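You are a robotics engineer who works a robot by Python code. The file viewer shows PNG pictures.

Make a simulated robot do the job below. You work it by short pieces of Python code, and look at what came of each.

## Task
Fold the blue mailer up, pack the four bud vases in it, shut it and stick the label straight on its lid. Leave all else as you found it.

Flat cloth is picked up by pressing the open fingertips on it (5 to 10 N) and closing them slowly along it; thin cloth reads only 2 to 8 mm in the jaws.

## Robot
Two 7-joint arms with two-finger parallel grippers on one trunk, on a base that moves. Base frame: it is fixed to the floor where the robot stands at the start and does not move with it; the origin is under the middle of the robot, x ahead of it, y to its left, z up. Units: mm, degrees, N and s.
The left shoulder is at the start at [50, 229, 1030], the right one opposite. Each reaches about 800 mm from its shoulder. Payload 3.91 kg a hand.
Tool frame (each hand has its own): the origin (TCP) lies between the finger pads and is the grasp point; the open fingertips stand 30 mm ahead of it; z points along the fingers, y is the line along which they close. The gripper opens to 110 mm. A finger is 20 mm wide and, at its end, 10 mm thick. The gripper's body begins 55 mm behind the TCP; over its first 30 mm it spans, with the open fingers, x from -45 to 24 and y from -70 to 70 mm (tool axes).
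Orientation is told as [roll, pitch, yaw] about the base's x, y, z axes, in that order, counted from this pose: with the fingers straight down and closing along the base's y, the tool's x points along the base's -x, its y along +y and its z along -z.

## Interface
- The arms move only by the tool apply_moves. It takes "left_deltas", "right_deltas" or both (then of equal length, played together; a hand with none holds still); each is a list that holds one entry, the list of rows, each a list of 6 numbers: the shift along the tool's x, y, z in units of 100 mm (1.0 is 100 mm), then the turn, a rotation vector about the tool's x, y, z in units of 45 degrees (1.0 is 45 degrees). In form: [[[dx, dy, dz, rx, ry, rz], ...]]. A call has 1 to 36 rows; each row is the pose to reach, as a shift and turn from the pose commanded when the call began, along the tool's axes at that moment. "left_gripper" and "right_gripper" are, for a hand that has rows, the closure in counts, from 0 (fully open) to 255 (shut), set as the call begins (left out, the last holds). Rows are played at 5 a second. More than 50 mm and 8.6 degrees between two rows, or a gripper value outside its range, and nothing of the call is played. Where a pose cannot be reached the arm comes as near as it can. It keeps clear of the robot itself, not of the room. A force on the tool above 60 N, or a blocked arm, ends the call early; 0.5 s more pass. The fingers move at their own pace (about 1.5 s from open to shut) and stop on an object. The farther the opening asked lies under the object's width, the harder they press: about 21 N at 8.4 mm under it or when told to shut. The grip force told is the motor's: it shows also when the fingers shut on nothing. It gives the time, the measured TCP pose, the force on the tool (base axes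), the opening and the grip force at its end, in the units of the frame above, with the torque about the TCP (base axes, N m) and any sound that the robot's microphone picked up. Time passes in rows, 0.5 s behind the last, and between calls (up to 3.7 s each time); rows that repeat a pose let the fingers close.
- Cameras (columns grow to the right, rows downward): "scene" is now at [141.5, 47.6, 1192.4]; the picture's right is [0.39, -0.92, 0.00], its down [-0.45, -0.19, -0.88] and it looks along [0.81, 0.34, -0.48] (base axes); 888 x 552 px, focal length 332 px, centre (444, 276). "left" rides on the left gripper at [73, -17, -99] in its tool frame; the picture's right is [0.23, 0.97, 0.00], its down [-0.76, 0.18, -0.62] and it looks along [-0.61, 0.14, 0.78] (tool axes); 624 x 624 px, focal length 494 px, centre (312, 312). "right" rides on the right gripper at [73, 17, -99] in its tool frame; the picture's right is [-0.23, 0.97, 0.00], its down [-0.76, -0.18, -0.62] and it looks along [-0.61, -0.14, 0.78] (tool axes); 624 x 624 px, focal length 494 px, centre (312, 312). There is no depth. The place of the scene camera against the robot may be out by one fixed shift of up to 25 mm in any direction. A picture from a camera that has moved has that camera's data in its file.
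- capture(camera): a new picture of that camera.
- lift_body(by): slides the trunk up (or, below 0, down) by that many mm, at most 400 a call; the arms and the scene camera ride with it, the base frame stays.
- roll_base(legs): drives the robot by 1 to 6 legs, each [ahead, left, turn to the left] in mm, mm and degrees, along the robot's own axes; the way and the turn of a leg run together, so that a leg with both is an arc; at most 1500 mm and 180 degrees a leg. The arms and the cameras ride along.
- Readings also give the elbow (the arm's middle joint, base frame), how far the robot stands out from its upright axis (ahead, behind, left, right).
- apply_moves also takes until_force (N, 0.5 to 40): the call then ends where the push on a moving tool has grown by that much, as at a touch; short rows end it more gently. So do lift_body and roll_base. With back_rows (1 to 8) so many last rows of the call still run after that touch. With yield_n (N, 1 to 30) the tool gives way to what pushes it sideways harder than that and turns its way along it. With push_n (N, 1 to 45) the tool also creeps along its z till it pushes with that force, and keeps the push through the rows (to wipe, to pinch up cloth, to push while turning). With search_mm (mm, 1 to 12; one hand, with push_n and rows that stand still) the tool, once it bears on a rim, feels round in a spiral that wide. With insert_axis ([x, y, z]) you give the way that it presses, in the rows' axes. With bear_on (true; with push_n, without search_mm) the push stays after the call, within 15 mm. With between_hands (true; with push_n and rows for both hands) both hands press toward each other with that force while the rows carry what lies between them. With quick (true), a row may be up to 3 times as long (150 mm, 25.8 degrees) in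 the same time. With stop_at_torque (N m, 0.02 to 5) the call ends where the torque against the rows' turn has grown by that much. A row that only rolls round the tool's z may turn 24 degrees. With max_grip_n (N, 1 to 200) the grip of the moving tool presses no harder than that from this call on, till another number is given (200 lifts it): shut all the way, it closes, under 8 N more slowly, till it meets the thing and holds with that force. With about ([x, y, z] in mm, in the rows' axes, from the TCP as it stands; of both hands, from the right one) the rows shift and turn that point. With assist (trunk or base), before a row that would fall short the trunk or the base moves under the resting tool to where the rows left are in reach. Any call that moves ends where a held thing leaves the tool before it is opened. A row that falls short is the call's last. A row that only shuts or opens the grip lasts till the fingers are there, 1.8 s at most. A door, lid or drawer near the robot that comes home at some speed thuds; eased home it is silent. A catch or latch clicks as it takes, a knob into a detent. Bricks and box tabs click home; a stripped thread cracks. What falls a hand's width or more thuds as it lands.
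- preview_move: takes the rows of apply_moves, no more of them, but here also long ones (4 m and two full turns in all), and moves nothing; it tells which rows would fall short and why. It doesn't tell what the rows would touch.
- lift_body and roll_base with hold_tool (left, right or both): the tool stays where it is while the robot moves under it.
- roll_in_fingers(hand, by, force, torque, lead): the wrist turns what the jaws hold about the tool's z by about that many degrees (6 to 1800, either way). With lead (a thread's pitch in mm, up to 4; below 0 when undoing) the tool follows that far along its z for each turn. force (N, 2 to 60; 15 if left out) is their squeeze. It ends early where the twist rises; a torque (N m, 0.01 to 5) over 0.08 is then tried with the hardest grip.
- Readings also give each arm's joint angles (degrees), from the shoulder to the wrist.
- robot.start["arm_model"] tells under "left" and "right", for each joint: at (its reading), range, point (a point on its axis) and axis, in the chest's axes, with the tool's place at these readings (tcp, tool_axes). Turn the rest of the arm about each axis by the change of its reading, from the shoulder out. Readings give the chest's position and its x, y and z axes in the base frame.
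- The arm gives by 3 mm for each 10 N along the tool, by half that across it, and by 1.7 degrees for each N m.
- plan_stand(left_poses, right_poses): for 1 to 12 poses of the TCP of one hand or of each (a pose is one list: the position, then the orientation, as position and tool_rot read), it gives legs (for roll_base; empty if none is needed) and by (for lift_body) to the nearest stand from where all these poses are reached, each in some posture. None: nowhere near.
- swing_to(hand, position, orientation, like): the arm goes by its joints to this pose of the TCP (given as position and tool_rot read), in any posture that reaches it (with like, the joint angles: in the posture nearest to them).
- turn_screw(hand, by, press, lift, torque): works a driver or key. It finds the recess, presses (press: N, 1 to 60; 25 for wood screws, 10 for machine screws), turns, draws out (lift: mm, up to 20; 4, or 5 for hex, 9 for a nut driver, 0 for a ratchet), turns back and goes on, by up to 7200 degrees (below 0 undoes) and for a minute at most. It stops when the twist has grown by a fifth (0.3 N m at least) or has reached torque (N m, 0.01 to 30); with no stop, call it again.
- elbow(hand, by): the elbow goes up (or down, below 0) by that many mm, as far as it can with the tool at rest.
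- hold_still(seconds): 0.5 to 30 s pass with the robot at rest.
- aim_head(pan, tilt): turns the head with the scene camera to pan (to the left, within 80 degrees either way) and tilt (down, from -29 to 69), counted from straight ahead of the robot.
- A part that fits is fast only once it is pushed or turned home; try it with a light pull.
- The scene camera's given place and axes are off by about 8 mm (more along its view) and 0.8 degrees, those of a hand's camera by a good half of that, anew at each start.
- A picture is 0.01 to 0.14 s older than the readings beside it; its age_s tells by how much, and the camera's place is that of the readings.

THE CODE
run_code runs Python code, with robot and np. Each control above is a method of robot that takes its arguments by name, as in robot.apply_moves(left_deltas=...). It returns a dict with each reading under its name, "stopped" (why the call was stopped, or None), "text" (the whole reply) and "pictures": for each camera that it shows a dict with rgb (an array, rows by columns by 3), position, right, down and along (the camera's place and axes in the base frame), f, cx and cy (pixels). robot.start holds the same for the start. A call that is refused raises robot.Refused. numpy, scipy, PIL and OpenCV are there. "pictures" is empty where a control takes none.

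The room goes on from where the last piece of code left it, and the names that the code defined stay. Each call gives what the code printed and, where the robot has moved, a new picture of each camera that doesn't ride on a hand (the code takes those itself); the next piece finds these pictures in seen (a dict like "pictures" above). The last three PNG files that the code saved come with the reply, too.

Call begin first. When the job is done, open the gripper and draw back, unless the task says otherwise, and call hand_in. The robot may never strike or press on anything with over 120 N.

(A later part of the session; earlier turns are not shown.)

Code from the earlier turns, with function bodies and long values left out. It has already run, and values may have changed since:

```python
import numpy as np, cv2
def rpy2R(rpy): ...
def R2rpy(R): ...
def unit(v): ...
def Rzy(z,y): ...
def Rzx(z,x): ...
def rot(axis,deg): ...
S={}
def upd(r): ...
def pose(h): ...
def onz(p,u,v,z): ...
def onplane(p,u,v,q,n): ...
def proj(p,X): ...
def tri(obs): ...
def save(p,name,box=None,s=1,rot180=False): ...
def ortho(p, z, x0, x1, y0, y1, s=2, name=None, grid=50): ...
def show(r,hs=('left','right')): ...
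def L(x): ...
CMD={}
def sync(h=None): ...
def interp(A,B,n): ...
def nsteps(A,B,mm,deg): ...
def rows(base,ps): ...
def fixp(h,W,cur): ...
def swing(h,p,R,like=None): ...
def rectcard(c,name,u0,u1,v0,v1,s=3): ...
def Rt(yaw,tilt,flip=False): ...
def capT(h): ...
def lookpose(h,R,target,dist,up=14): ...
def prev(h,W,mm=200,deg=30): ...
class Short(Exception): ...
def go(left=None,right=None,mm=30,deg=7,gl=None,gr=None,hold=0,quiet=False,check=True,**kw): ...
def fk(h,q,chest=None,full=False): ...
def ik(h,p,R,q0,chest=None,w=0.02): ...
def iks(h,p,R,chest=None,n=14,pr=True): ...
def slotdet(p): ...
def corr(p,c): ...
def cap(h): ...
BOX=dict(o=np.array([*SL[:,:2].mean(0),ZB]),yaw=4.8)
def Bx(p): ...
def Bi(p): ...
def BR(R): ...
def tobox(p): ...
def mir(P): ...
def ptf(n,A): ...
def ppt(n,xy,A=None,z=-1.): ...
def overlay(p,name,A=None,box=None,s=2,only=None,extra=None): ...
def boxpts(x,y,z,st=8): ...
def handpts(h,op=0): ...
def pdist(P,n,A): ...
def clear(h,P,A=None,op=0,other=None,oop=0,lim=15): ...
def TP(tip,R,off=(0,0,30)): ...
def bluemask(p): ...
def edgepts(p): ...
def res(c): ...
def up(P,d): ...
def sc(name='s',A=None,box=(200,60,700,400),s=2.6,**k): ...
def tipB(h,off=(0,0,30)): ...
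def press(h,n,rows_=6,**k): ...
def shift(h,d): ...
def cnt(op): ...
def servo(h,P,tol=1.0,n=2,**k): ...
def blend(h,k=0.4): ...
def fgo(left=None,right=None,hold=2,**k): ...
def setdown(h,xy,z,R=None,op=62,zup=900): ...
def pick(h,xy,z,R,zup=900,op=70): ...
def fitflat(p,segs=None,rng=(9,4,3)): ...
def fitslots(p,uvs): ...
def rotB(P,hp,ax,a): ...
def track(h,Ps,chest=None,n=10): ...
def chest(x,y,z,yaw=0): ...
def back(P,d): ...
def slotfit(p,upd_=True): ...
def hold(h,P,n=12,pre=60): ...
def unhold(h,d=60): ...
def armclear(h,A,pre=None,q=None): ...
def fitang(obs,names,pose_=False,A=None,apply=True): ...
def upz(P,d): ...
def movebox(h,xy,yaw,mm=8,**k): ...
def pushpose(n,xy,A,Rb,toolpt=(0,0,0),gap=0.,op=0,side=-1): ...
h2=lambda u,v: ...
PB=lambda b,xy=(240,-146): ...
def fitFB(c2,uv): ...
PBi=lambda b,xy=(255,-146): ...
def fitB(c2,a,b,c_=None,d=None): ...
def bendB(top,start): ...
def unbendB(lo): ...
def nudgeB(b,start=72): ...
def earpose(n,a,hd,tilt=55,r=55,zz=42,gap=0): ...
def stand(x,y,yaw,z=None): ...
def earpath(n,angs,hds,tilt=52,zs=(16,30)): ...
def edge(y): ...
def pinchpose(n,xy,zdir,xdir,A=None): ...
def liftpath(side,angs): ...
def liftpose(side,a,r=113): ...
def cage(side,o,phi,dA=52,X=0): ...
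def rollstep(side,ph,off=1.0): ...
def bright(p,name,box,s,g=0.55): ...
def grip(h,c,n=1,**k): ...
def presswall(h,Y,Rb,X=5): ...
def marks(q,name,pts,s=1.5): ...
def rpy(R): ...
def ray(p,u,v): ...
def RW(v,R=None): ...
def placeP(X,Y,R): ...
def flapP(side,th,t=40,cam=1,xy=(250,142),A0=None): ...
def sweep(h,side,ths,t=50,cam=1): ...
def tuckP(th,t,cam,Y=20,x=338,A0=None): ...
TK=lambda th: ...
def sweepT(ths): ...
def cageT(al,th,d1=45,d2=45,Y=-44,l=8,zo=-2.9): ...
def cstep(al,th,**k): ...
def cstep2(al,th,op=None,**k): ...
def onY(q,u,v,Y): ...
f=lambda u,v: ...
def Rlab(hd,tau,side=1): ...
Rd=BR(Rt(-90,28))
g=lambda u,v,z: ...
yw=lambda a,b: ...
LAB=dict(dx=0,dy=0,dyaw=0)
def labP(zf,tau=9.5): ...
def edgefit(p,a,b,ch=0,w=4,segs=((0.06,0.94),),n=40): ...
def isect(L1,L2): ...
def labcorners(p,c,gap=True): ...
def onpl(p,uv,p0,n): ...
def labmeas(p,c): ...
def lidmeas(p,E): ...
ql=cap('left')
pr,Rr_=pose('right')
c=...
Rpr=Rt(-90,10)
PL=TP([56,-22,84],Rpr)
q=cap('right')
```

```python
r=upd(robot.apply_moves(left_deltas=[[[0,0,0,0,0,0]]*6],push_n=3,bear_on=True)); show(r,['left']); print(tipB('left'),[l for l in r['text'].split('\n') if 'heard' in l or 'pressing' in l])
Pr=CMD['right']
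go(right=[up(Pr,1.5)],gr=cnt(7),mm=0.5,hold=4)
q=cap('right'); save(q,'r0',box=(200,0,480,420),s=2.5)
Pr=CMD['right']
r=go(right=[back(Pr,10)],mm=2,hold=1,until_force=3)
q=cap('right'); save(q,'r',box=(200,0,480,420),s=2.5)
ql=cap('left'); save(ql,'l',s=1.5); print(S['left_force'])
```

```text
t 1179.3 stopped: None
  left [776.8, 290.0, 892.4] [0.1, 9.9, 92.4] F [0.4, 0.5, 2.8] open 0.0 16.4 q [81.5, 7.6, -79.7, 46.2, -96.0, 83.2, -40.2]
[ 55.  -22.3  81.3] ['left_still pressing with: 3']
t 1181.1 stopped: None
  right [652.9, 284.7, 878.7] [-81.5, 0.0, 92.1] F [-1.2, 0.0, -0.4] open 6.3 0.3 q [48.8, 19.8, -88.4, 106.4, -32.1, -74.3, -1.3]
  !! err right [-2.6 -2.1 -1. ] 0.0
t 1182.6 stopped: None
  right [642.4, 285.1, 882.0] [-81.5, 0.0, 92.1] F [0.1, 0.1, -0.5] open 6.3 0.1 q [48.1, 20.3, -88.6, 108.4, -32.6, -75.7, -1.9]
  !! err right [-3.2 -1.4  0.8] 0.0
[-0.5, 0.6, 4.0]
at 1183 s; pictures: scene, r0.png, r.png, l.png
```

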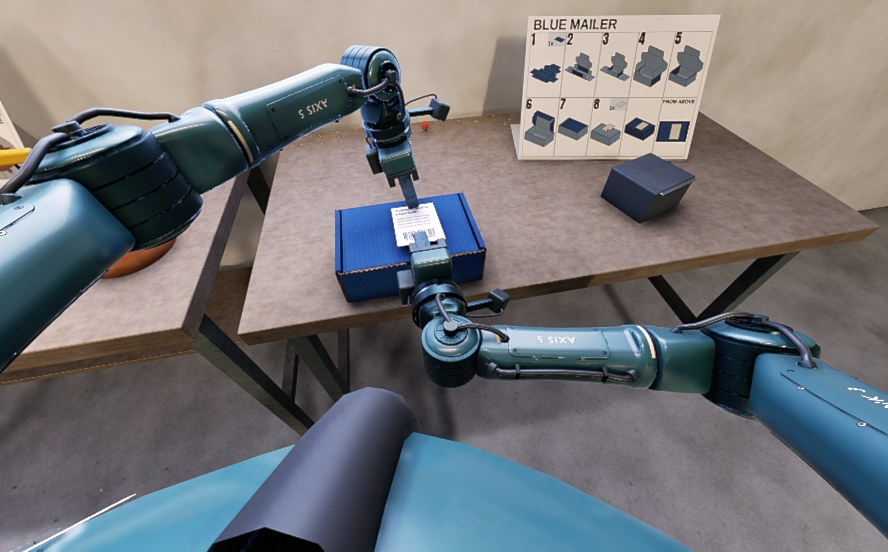

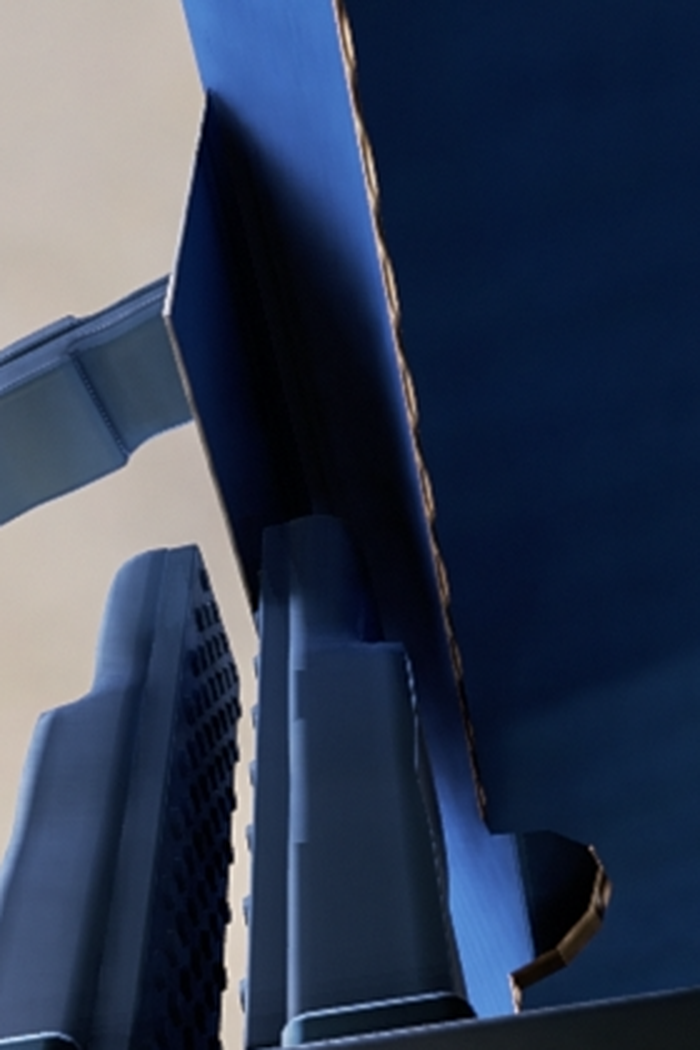

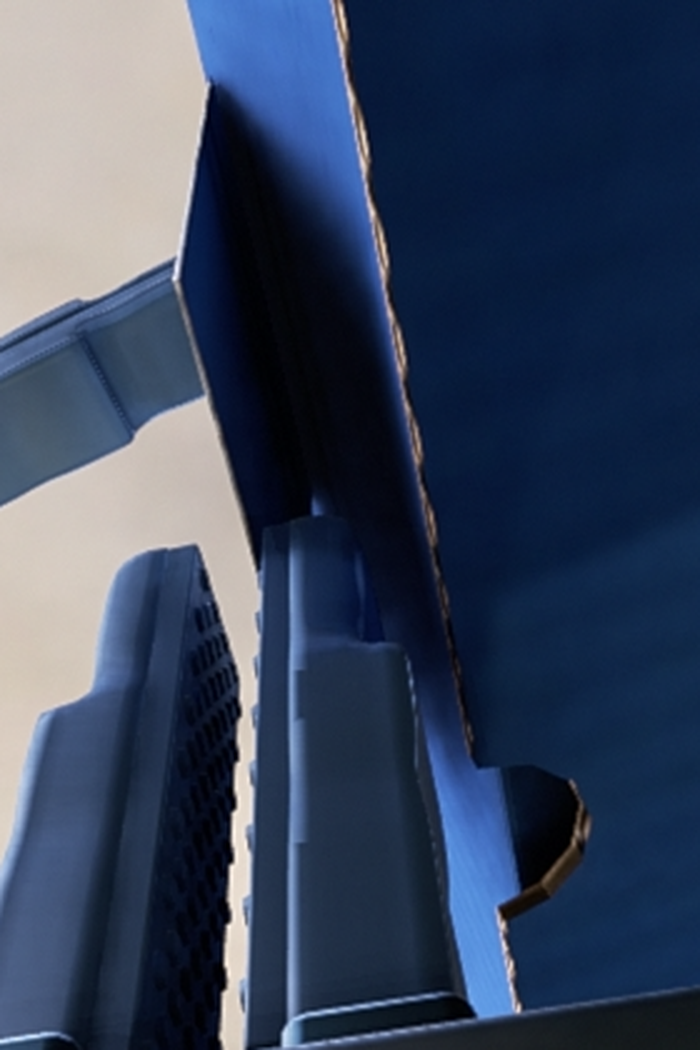

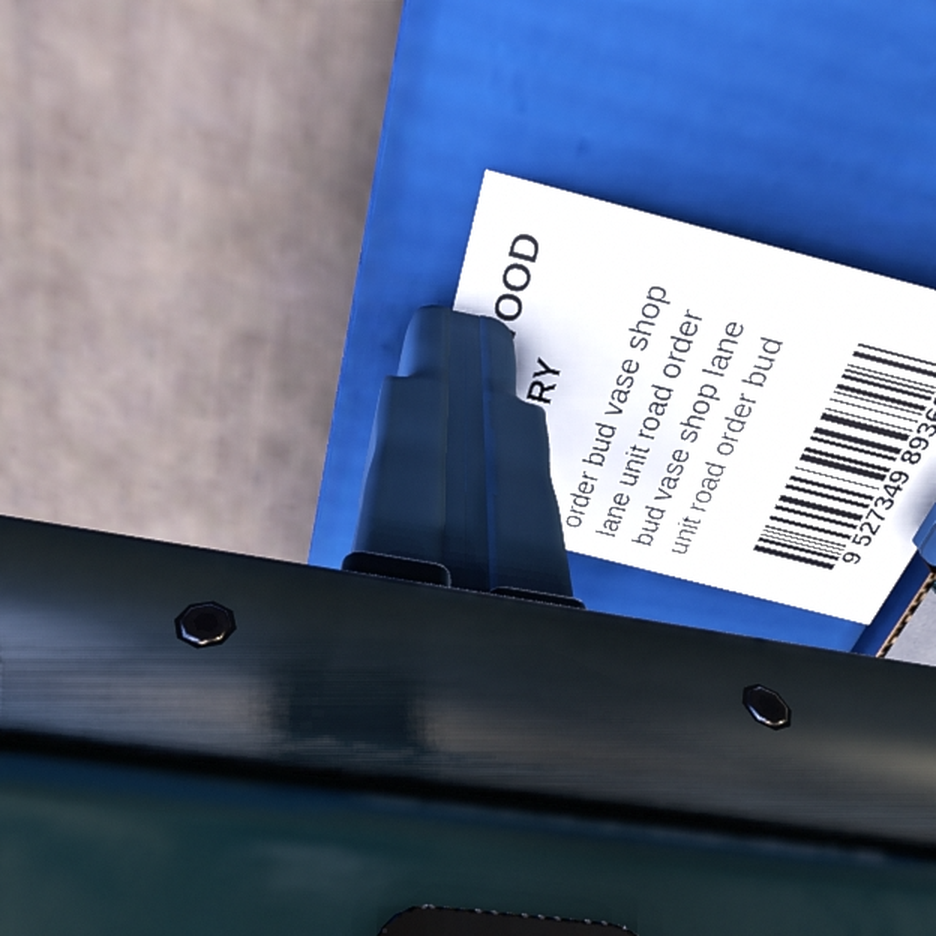

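```python
Pr=CMD['right']
r=go(right=[(Pr[0]+Pr[1][:,2]*-16+[0,0,-3],Pr[1])],mm=2,hold=3)
q=cap('right'); save(q,'r',box=(200,0,480,420),s=2.5)
ql=cap('left'); save(ql,'l',s=1.5); print(S['left_force'],tipB('left'))
```

```text
t 1185.1 stopped: None
  right [628.9, 284.5, 881.3] [-81.5, 0.0, 92.1] F [0.0, -0.6, 0.4] open 6.2 0.0 q [46.9, 21.2, -89.2, 111.2, -34.0, -77.5, -2.4]
[-0.3, 1.4, 2.1] [ 56.3 -21.2  81.3]
at 1185 s; pictures: scene, r.png, l.png
```

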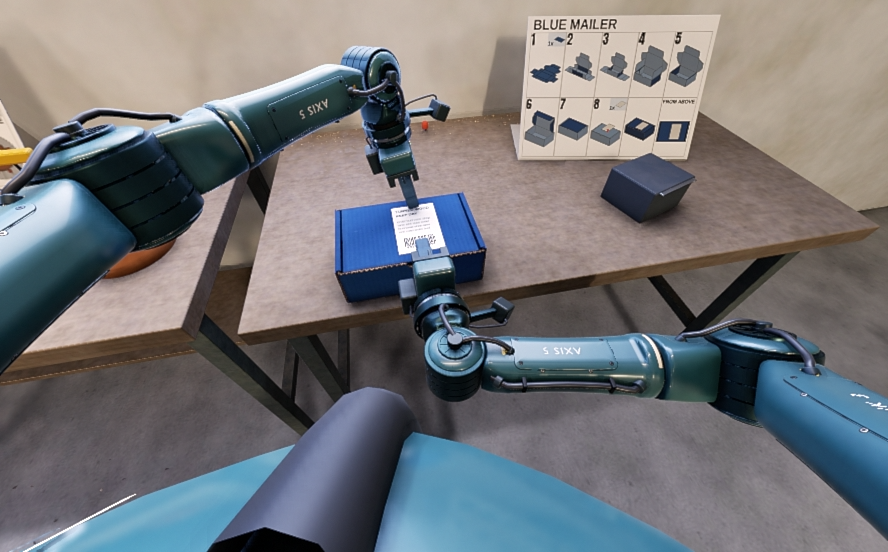

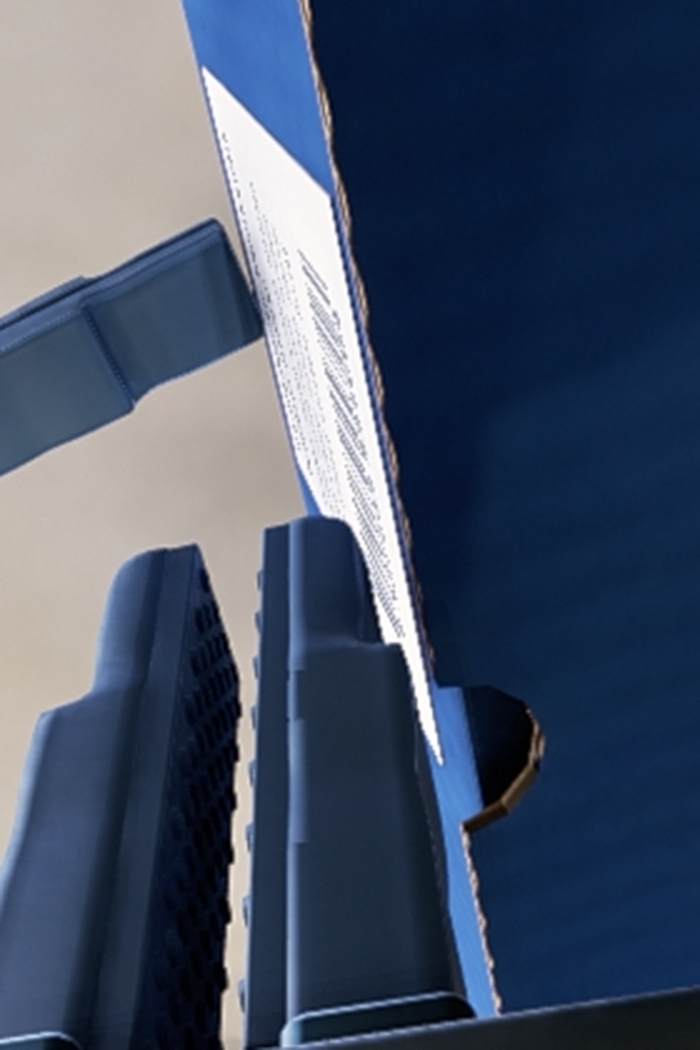

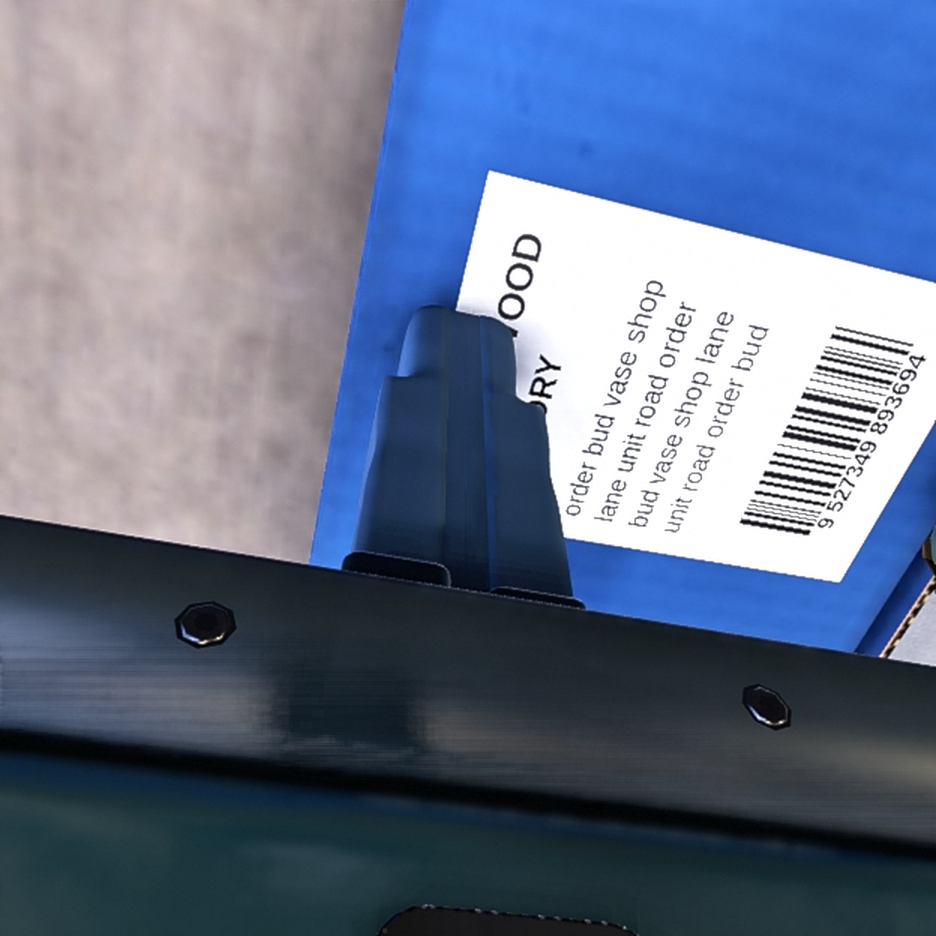

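```python
Pr=CMD['right']
go(right=[(Pr[0]+np.array([-25,0,20]),Pr[1]),(Pr[0]+np.array([-45,-150,60]),Pr[1])],mm=15,hold=1,quiet=True)
r=upd(robot.apply_moves(left_deltas=[[[0,0,0,0,0,0]]*8],push_n=8)); show(r,['left']); print([l for l in r['text'].split('\n') if 'heard' in l])
r=upd(robot.apply_moves(left_deltas=[[[0,0,-0.03*k,0,0,0] for k in range(1,11)]+[[0,0,-0.3,0,0,0]]*2])); sync('left'); print(tipB('left'))
P=lookpose('left',Rd,Bx([0,-8,78]),290,up=12)
fgo(left=[up(CMD['left'],40),P],gl=0,quiet=True)
ql=cap('left'); save(ql,'l',s=2)
```

```text
t 1190.1 stopped: None
  left [778.1, 291.1, 892.1] [-0.1, 10.1, 92.5] F [-1.5, 1.8, 7.3] open 0.0 16.7 q [81.4, 7.6, -79.7, 46.1, -96.1, 82.8, -40.2]
[]
[ 56.1 -16.3 106.8]
at 1194 s; pictures: scene, l.png
```

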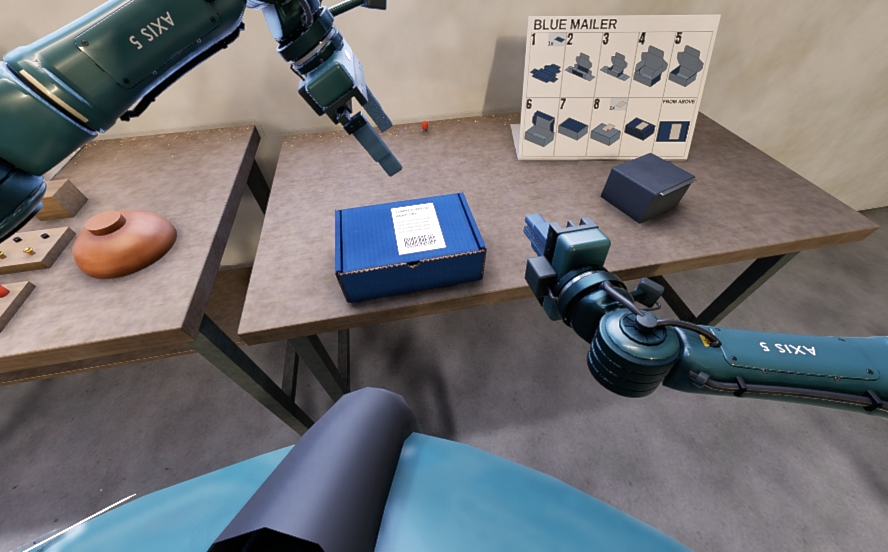

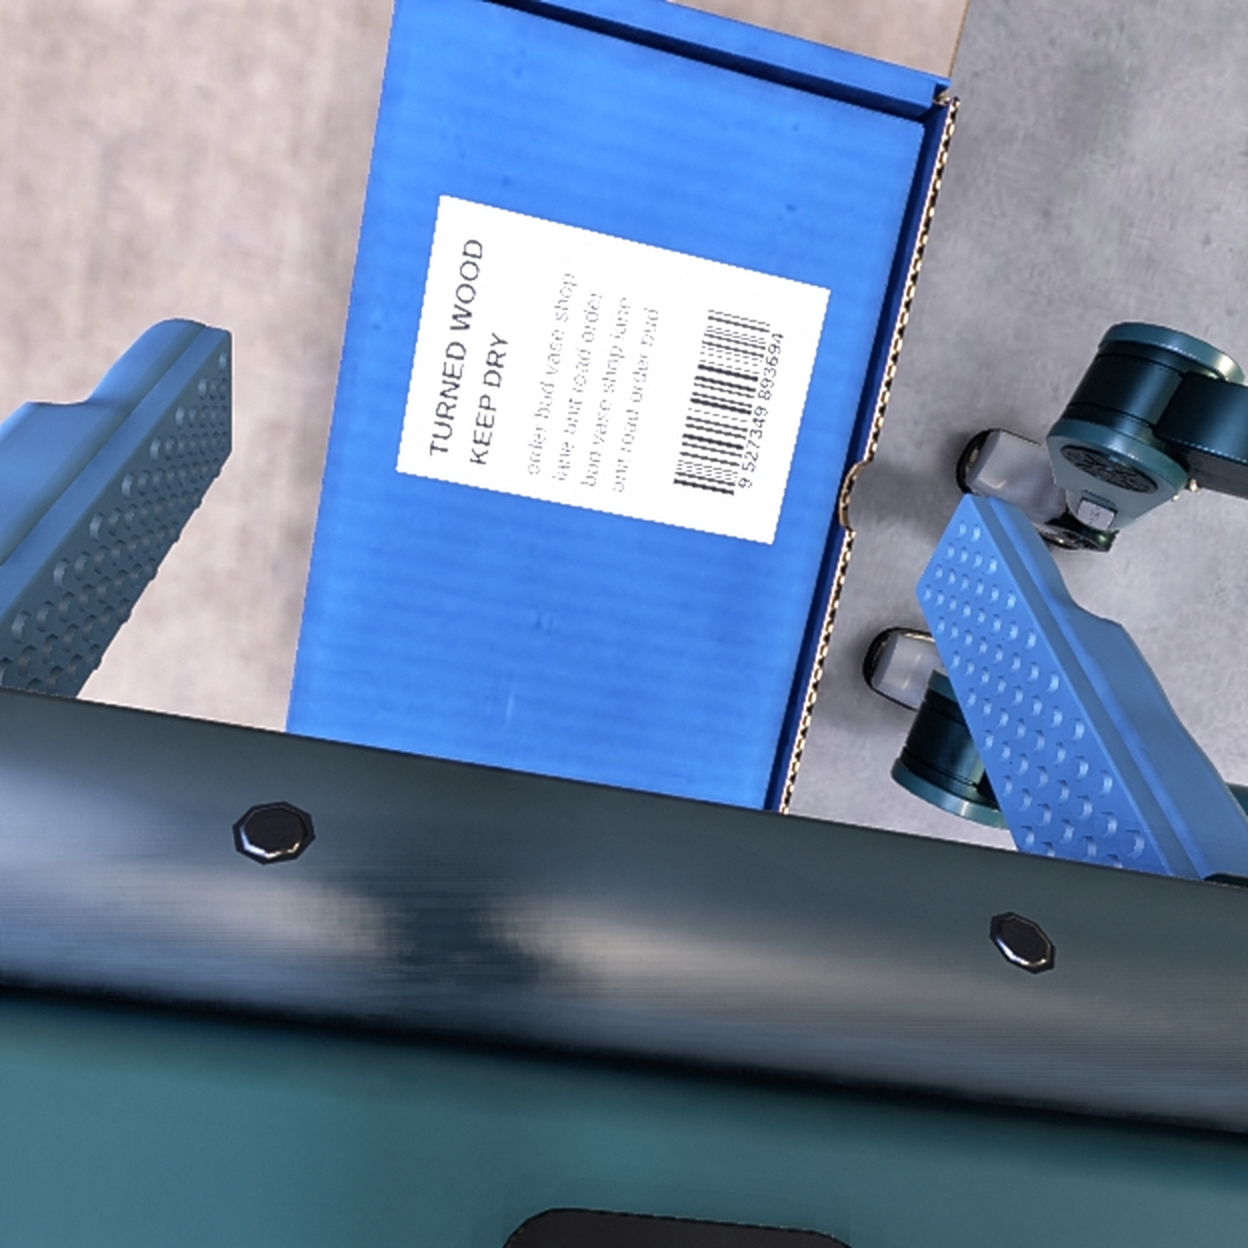

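```python
def flatmeas(p,c):
    C=labcorners(p,c,gap=False); n=rot([0,0,1],BOX['yaw'])@unit(np.array([-0.03,0,1.])); X=np.array([Bi(onpl(p,k,Bx([0,0,77.7]),n)) for k in C]); print(X)
    print('size',np.linalg.norm(X[0]-X[1]),np.linalg.norm(X[0]-X[3]),'yaw',yw(X[3],X[0]),yw(X[2],X[1]),yw(X[0],X[1])-90,yw(X[3],X[2])-90,'centre',X.mean(0)); return X
X=flatmeas(ql,[(440,196),(397,470),(772,543),(830,290)])
lidmeas(ql,dict(back=((395,0),(287,730),(80,80),90),front=((830,550),(767,800),(75.5,75.5),90),right=((923,124),(500,4),(75.5,79.5),0)))
Rfl=Rzx([0.03,0,-1],[0,-1,0]); cL=X.mean(0)
def dab(x,y,n=8):
    zs=77.7+0.03*x
    P=TP([x,y,zs],Rfl)
    fgo(left=[up(P,7)],mm=15,quiet=True,hold=1)
    r=go(left=[up(P,-4)],mm=1.2,until_force=2,quiet=True) 
    r=upd(robot.apply_moves(left_deltas=[[[0,0,0,0,0,0]]*8],push_n=n)); t=tipB('left'); F=S['left_force']; hd=[l for l in r['text'].split('\n') if 'heard' in l]
    r=upd(robot.apply_moves(left_deltas=[[[0,0,-0.03*k,0,0,0] for k in range(1,5)]+[[0,0,-0.12,0,0,0]]])); sync('left')
    print(np.round(t,1),F,hd)
fgo(left=[TP([cL[0],cL[1],140],Rfl)],gl=255,quiet=True,hold=4)
dab(cL[0],cL[1])
```

```text
[[ 57.6 -55.5  79.4]
 [ 58.1  20.8  79.4]
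 [-55.8  21.3  76. ]
 [-56.1 -54.7  76. ]]
size 76.29552913696584 113.75279158165978 yaw -0.43792449079161205 -0.260517517810705 -0.3639669050091783 -0.21803169218608787 centre [  1.  -17.   77.7]
back [ 76.8 -99.9  80. ] [ 78.3 102.5  80. ] yaw -0.43
front [-72.3  19.6  75.5] [-72.1 102.4  75.5] yaw -0.19
right [ -72.5 -104.4   75.5] [  49.8 -105.4   79.5] yaw -0.47
  >> ["stopped in row 9 (left hand): the force on the tool changed by as much as was asked; the commanded pose now lies on the row's line, as far along as the tool got"]
[  1.2 -18.5  77.9] [-1.0, 2.2, 8.3] []
at 1203 s; pictures: scene
```

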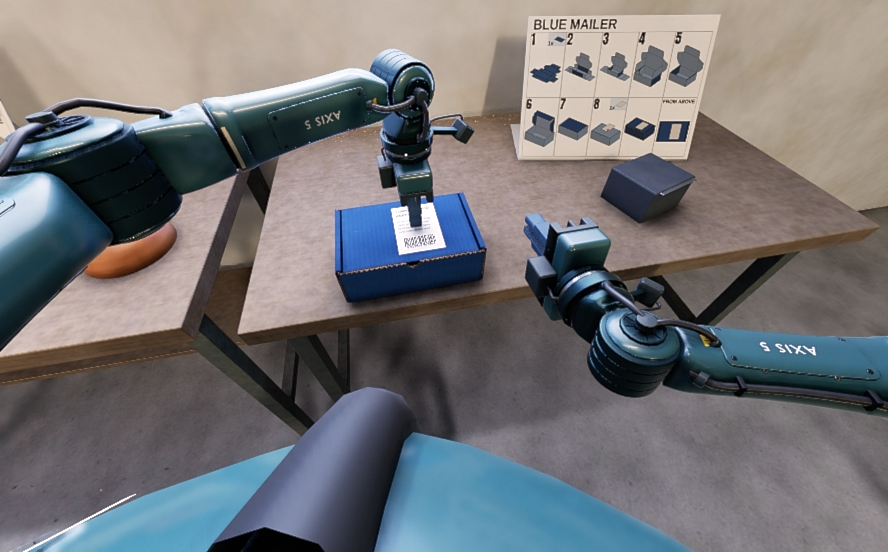

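```python
import io,contextlib
pts=[(1,8),(24,8),(46,8),(46,-17),(24,-17),(46,-43),(24,-43),(1,-43),(-22,-43),(-44,-43),(-44,-17),(-22,-17),(-22,8),(-44,8),(1,-17)]
for x,y in pts:
    b=io.StringIO()
    with contextlib.redirect_stdout(b): dab(x,y,10)
    print([l for l in b.getvalue().split('\n') if l and 'changed by as much' not in l])
fgo(left=[up(CMD['left'],70),P],gl=0,quiet=True)
ql=cap('left'); save(ql,'l',s=2)
```

```text
['[ 0.6  7.7 77.5] [-0.6, 2.3, 8.7] []']
['[22.9  7.2 78. ] [-1.4, 2.3, 10.6] []']
['[45.7  7.9 78.9] [-0.6, 0.6, 10.8] []']
['[ 45.7 -16.8  78.6] [0.0, 0.2, 9.6] []']
['[ 25.3 -17.1  77.7] [-1.5, 1.6, 10.6] []']
['[ 45.6 -43.7  77.7] [0.0, 0.0, 10.4] []']
['[ 23.  -41.7  79.8] [-0.6, 0.7, 8.3] []']
['[  1.6 -43.9  76.8] [0.0, 2.2, 10.5] []']
['[-22.5 -41.8  75.2] [-0.7, 1.0, 10.3] []']
['[-43.5 -45.5  75.8] [-0.6, 1.4, 11.3] []']
['[-45.5 -17.6  75.4] [-0.8, -0.5, 10.9] []']
['[-21.6 -17.4  75.2] [-0.9, 2.4, 10.6] []']
['[-21.9   6.8  75.8] [-0.2, 0.9, 10.9] []']
['[-45.5   7.8  75.7] [-0.8, 1.6, 9.6] []']
['[  2.  -16.5  78.1] [-1.3, 1.3, 10.6] []']
at 1295 s; pictures: scene, l.png
```

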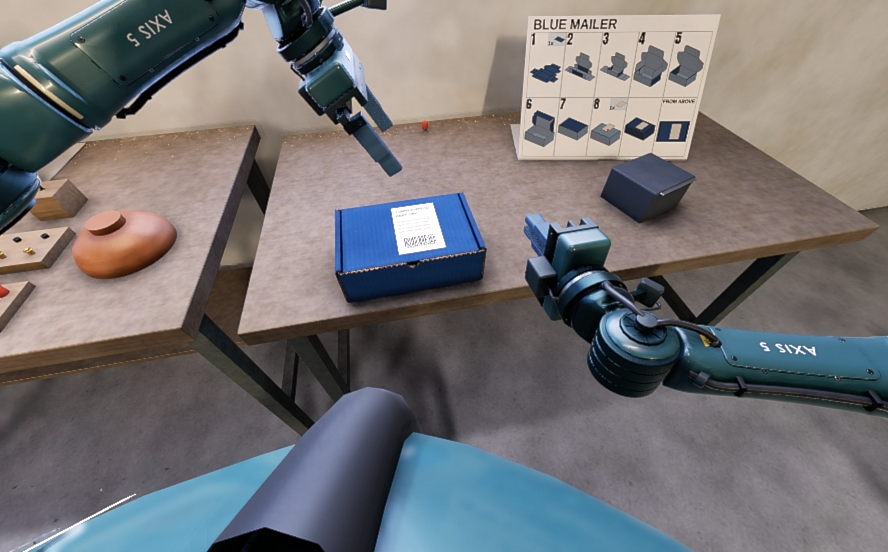

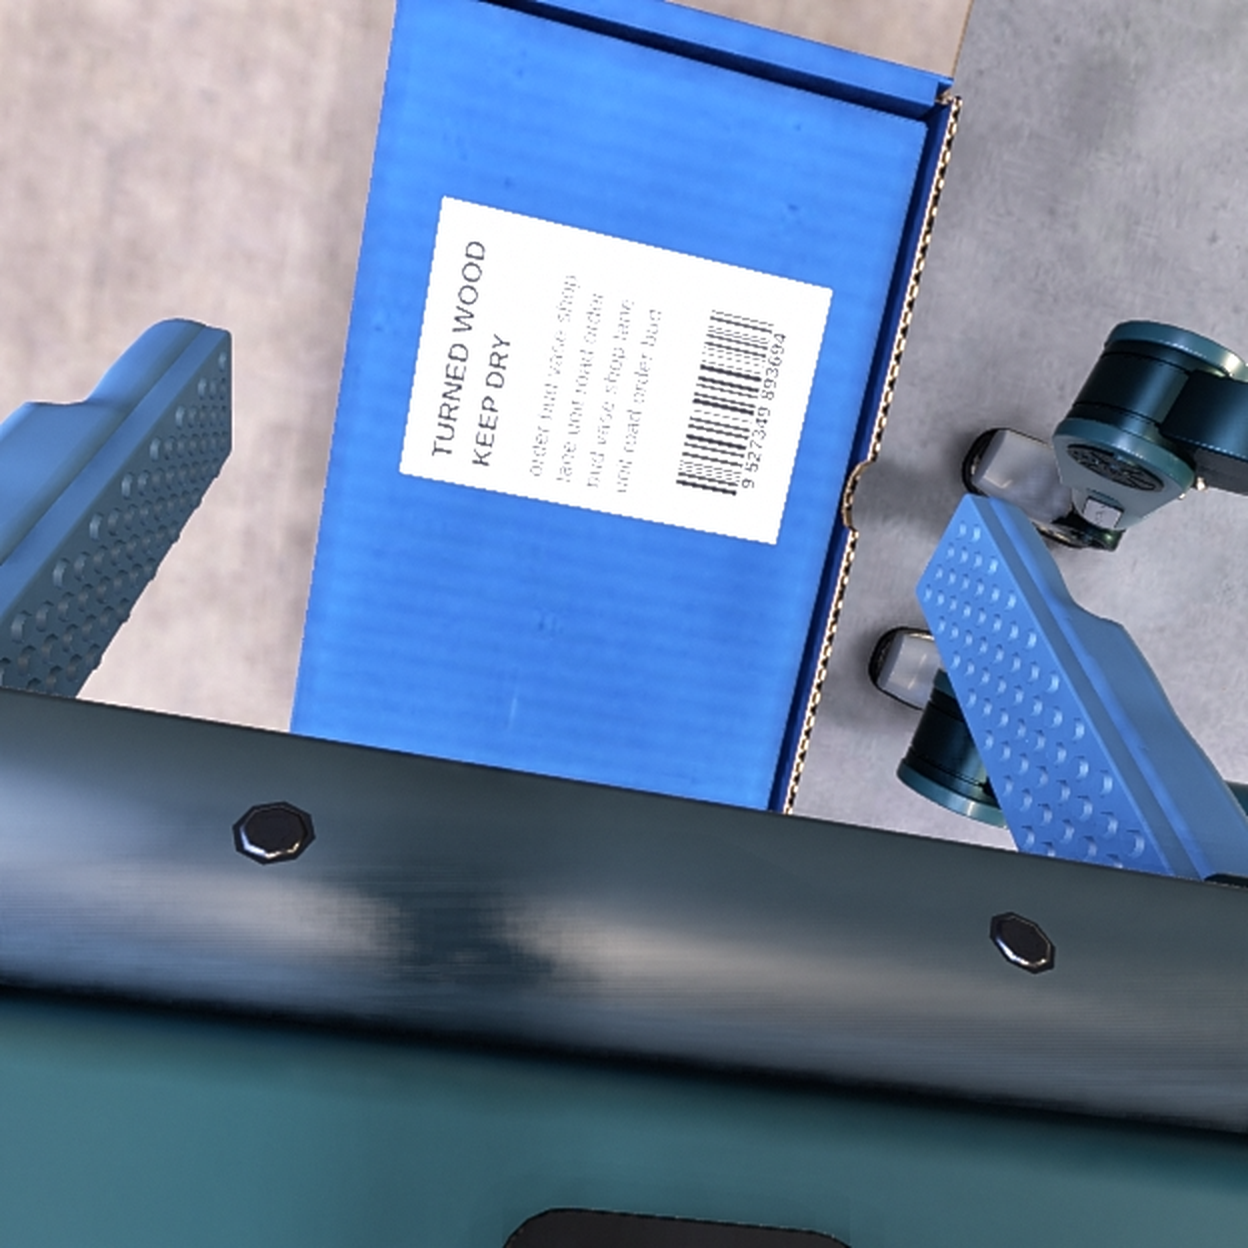

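```python
def rel(p,c,E):
    X=flatmeas(p,c); lidmeas(p,E)
rel(ql,[(443,197),(400,473),(776,544),(832,290)],dict(back=((398,0),(291,730),(80,80),90),right=((926,123),(500,4),(75.5,79.5),0)))
P0=TP([1,-17,77.7],Rfl)
fgo(left=[up(P0,60),up(P0,7)],gl=255,quiet=True,hold=4)
go(left=[up(P0,-4)],mm=1.2,until_force=2,quiet=True)
r=upd(robot.apply_moves(left_deltas=[[[0,0,0,0,0,0]]*5],push_n=6)); print(tipB('left'),S['left_force'])
r=upd(robot.apply_moves(left_deltas=[[[0.01*k,0,0,0,0,0] for k in range(1,7)]+[[0.06,0,0,0,0,0]]*2],push_n=6)); print(tipB('left'),S['left_force'])
r=upd(robot.apply_moves(left_deltas=[[[0,0,-0.03*k,0,0,0] for k in range(1,7)]+[[0,0,-0.18,0,0,0]]])); sync('left')
fgo(left=[up(CMD['left'],70),P],gl=0,quiet=True)
ql2=cap('left'); save(ql2,'l',s=2)
```

```text
[[ 58.9 -57.1  79.5]
 [ 59.4  19.3  79.5]
 [-54.5  19.7  76.1]
 [-54.8 -56.3  76.1]]
size 76.34072492822735 113.7459011770851 yaw -0.4087313690036291 -0.223173453385365 -0.3587635949869252 -0.23638414090864046 centre [  2.2 -18.6  77.8]
back [  78.1 -102.9   80. ] [79.4 99.4 80. ] yaw -0.37
right [ -71.4 -106.2   75.5] [  51.6 -107.1   79.5] yaw -0.42
  >> ["stopped in row 9 (left hand): the force on the tool changed by as much as was asked; the commanded pose now lies on the row's line, as far along as the tool got"]
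[  0.1 -17.2  77. ] [-0.8, -0.9, 5.2]
[  1.1 -21.8  77.9] [0.0, 3.1, 6.8]
at 1307 s; pictures: scene, l.png
```

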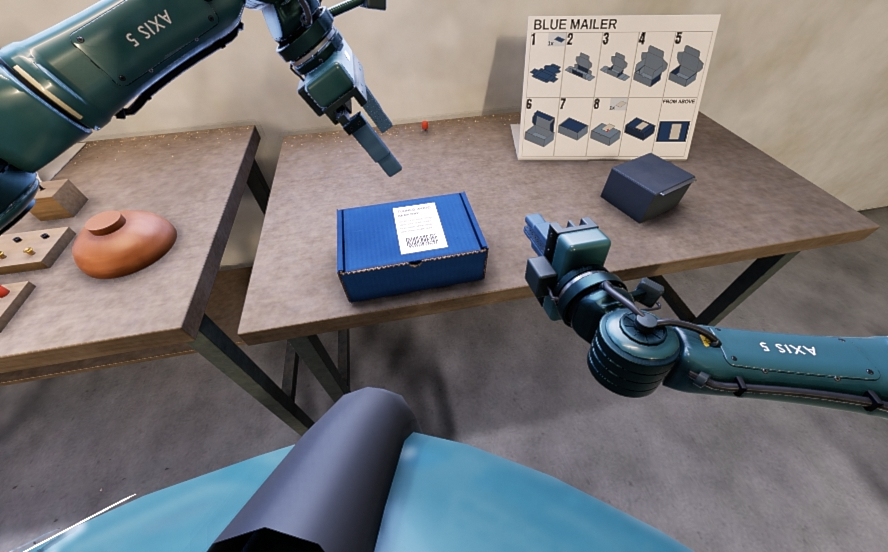

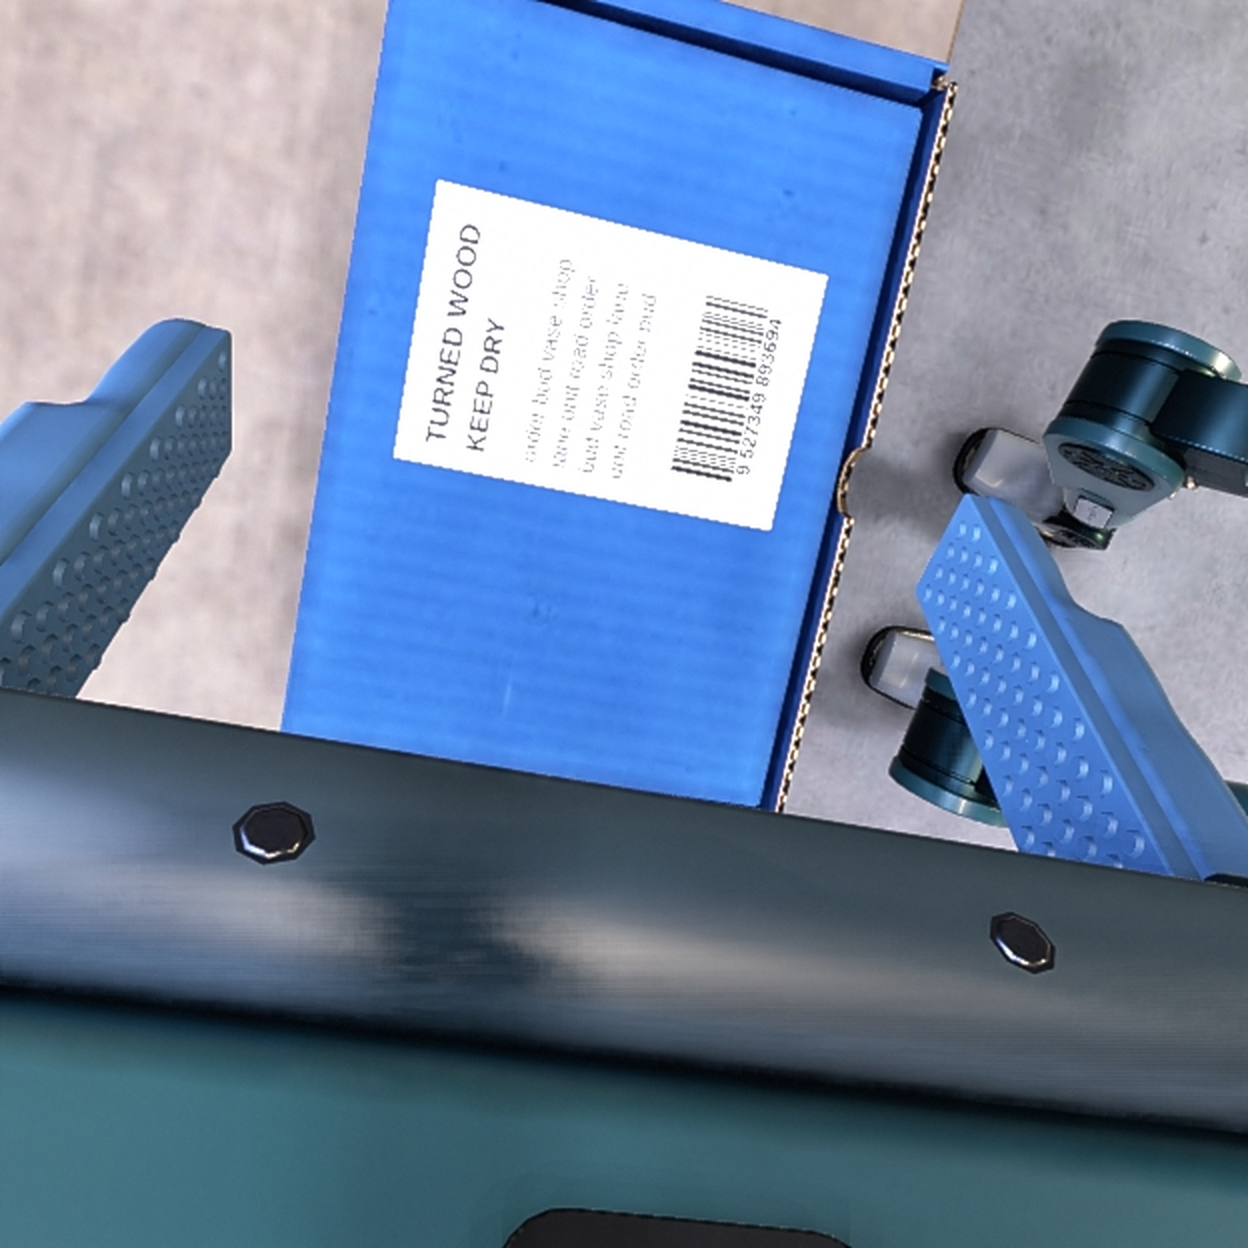

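```python
rel(ql2,[(437,180),(393,458),(770,530),(828,275)],dict(back=((388,0),(281,730),(80,80),90),right=((922,109),(550,4),(75.5,79),0)))
fgo(left=[(np.array([600,520,1050]),CMD['left'][1])],gl=0,quiet=True)
go(right=[CMD['right']],gr=0,hold=6,quiet=True)
q=cap('right'); save(q,'r',s=1.5)
stand(40,300,-10)
r=upd(robot.hold_still(seconds=15)); print([l for l in r['text'].split('\n') if 'heard' in l],S['left_opening'],S['right_opening'])
p=cap('scene'); save(p,'s',box=(300,90,560,300),s=5)
```

```text
[[ 57.4 -59.5  79.4]
 [ 57.7  17.1  79.4]
 [-56.7  17.5  76. ]
 [-56.9 -58.9  76. ]]
size 76.61383013066198 114.3744509942875 yaw -0.2965108155757929 -0.17515947712155347 -0.2259430353421834 -0.12542994016851594 centre [  0.4 -21.   77.7]
back [  76.7 -100.    80. ] [ 77.9 103.   80. ] yaw -0.32
right [ -73.7 -109.    75.5] [  35.1 -109.6   79. ] yaw -0.33
stand [37.2, 298.2, -9.9] [38.7, 297.6, 1121.2] [ 472.1  470.7 1049.5] [457.1  85.1 942. ]
[] 109.9 109.9
at 1328 s; pictures: scene, r.png, s.png
```

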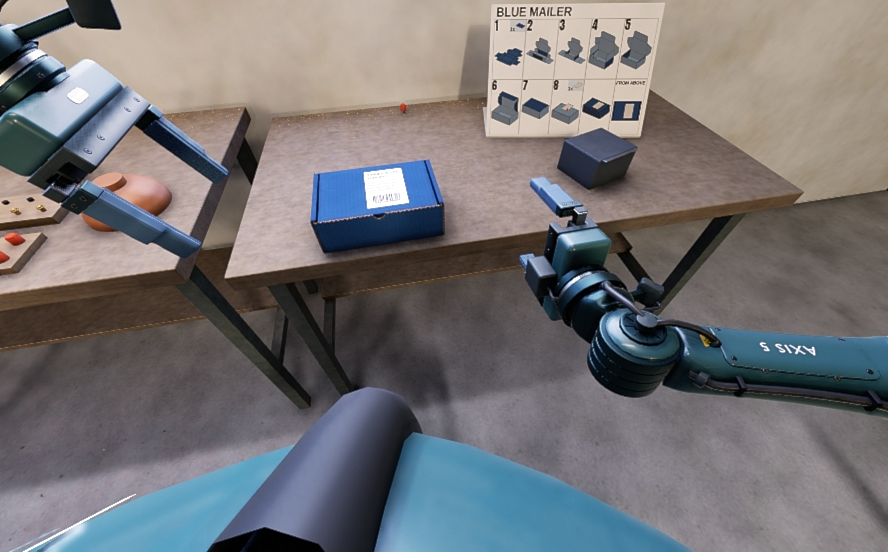

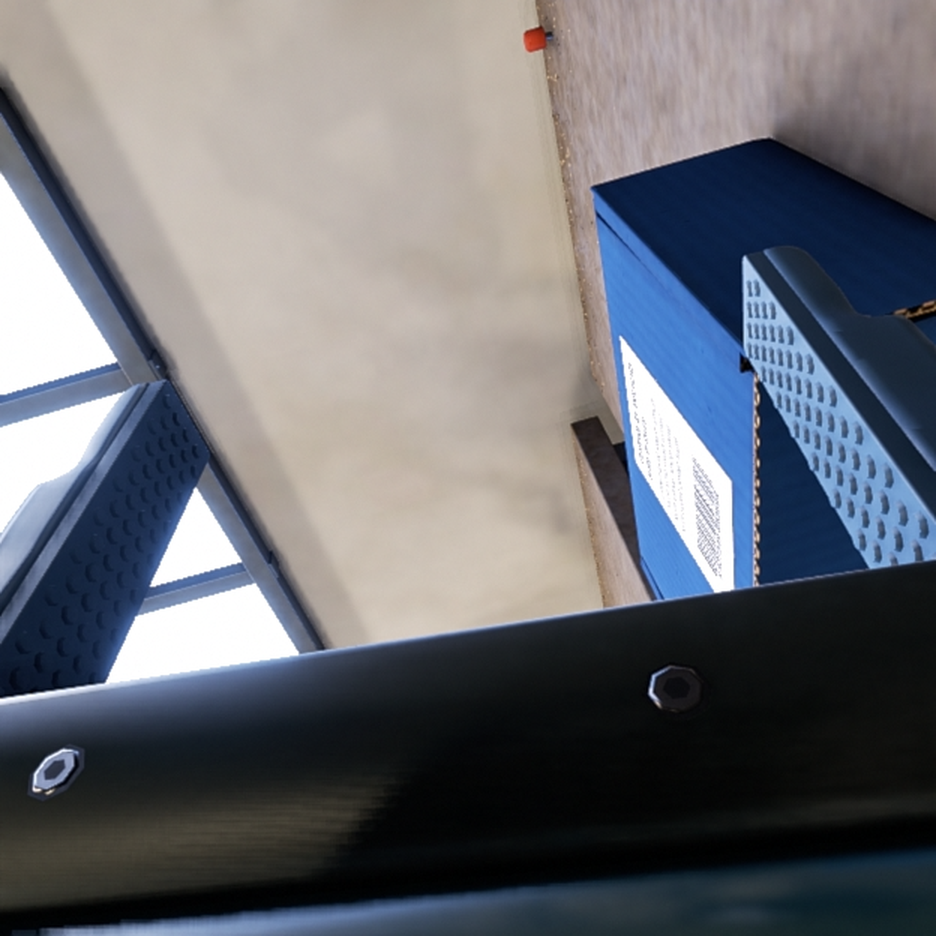

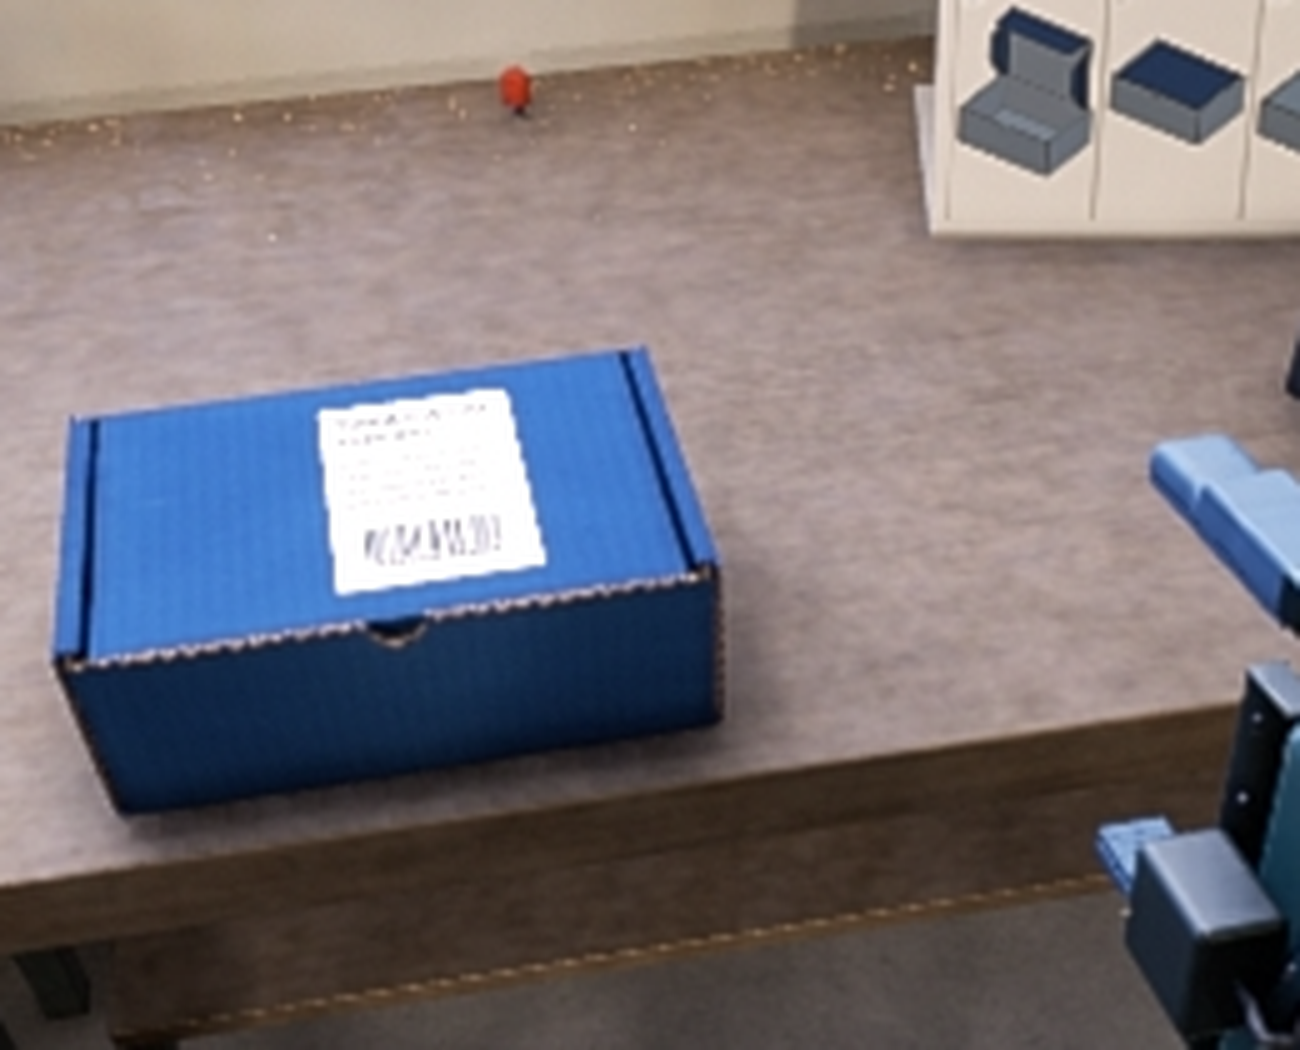

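Request:
hand_in()

```text
Handed in.
```

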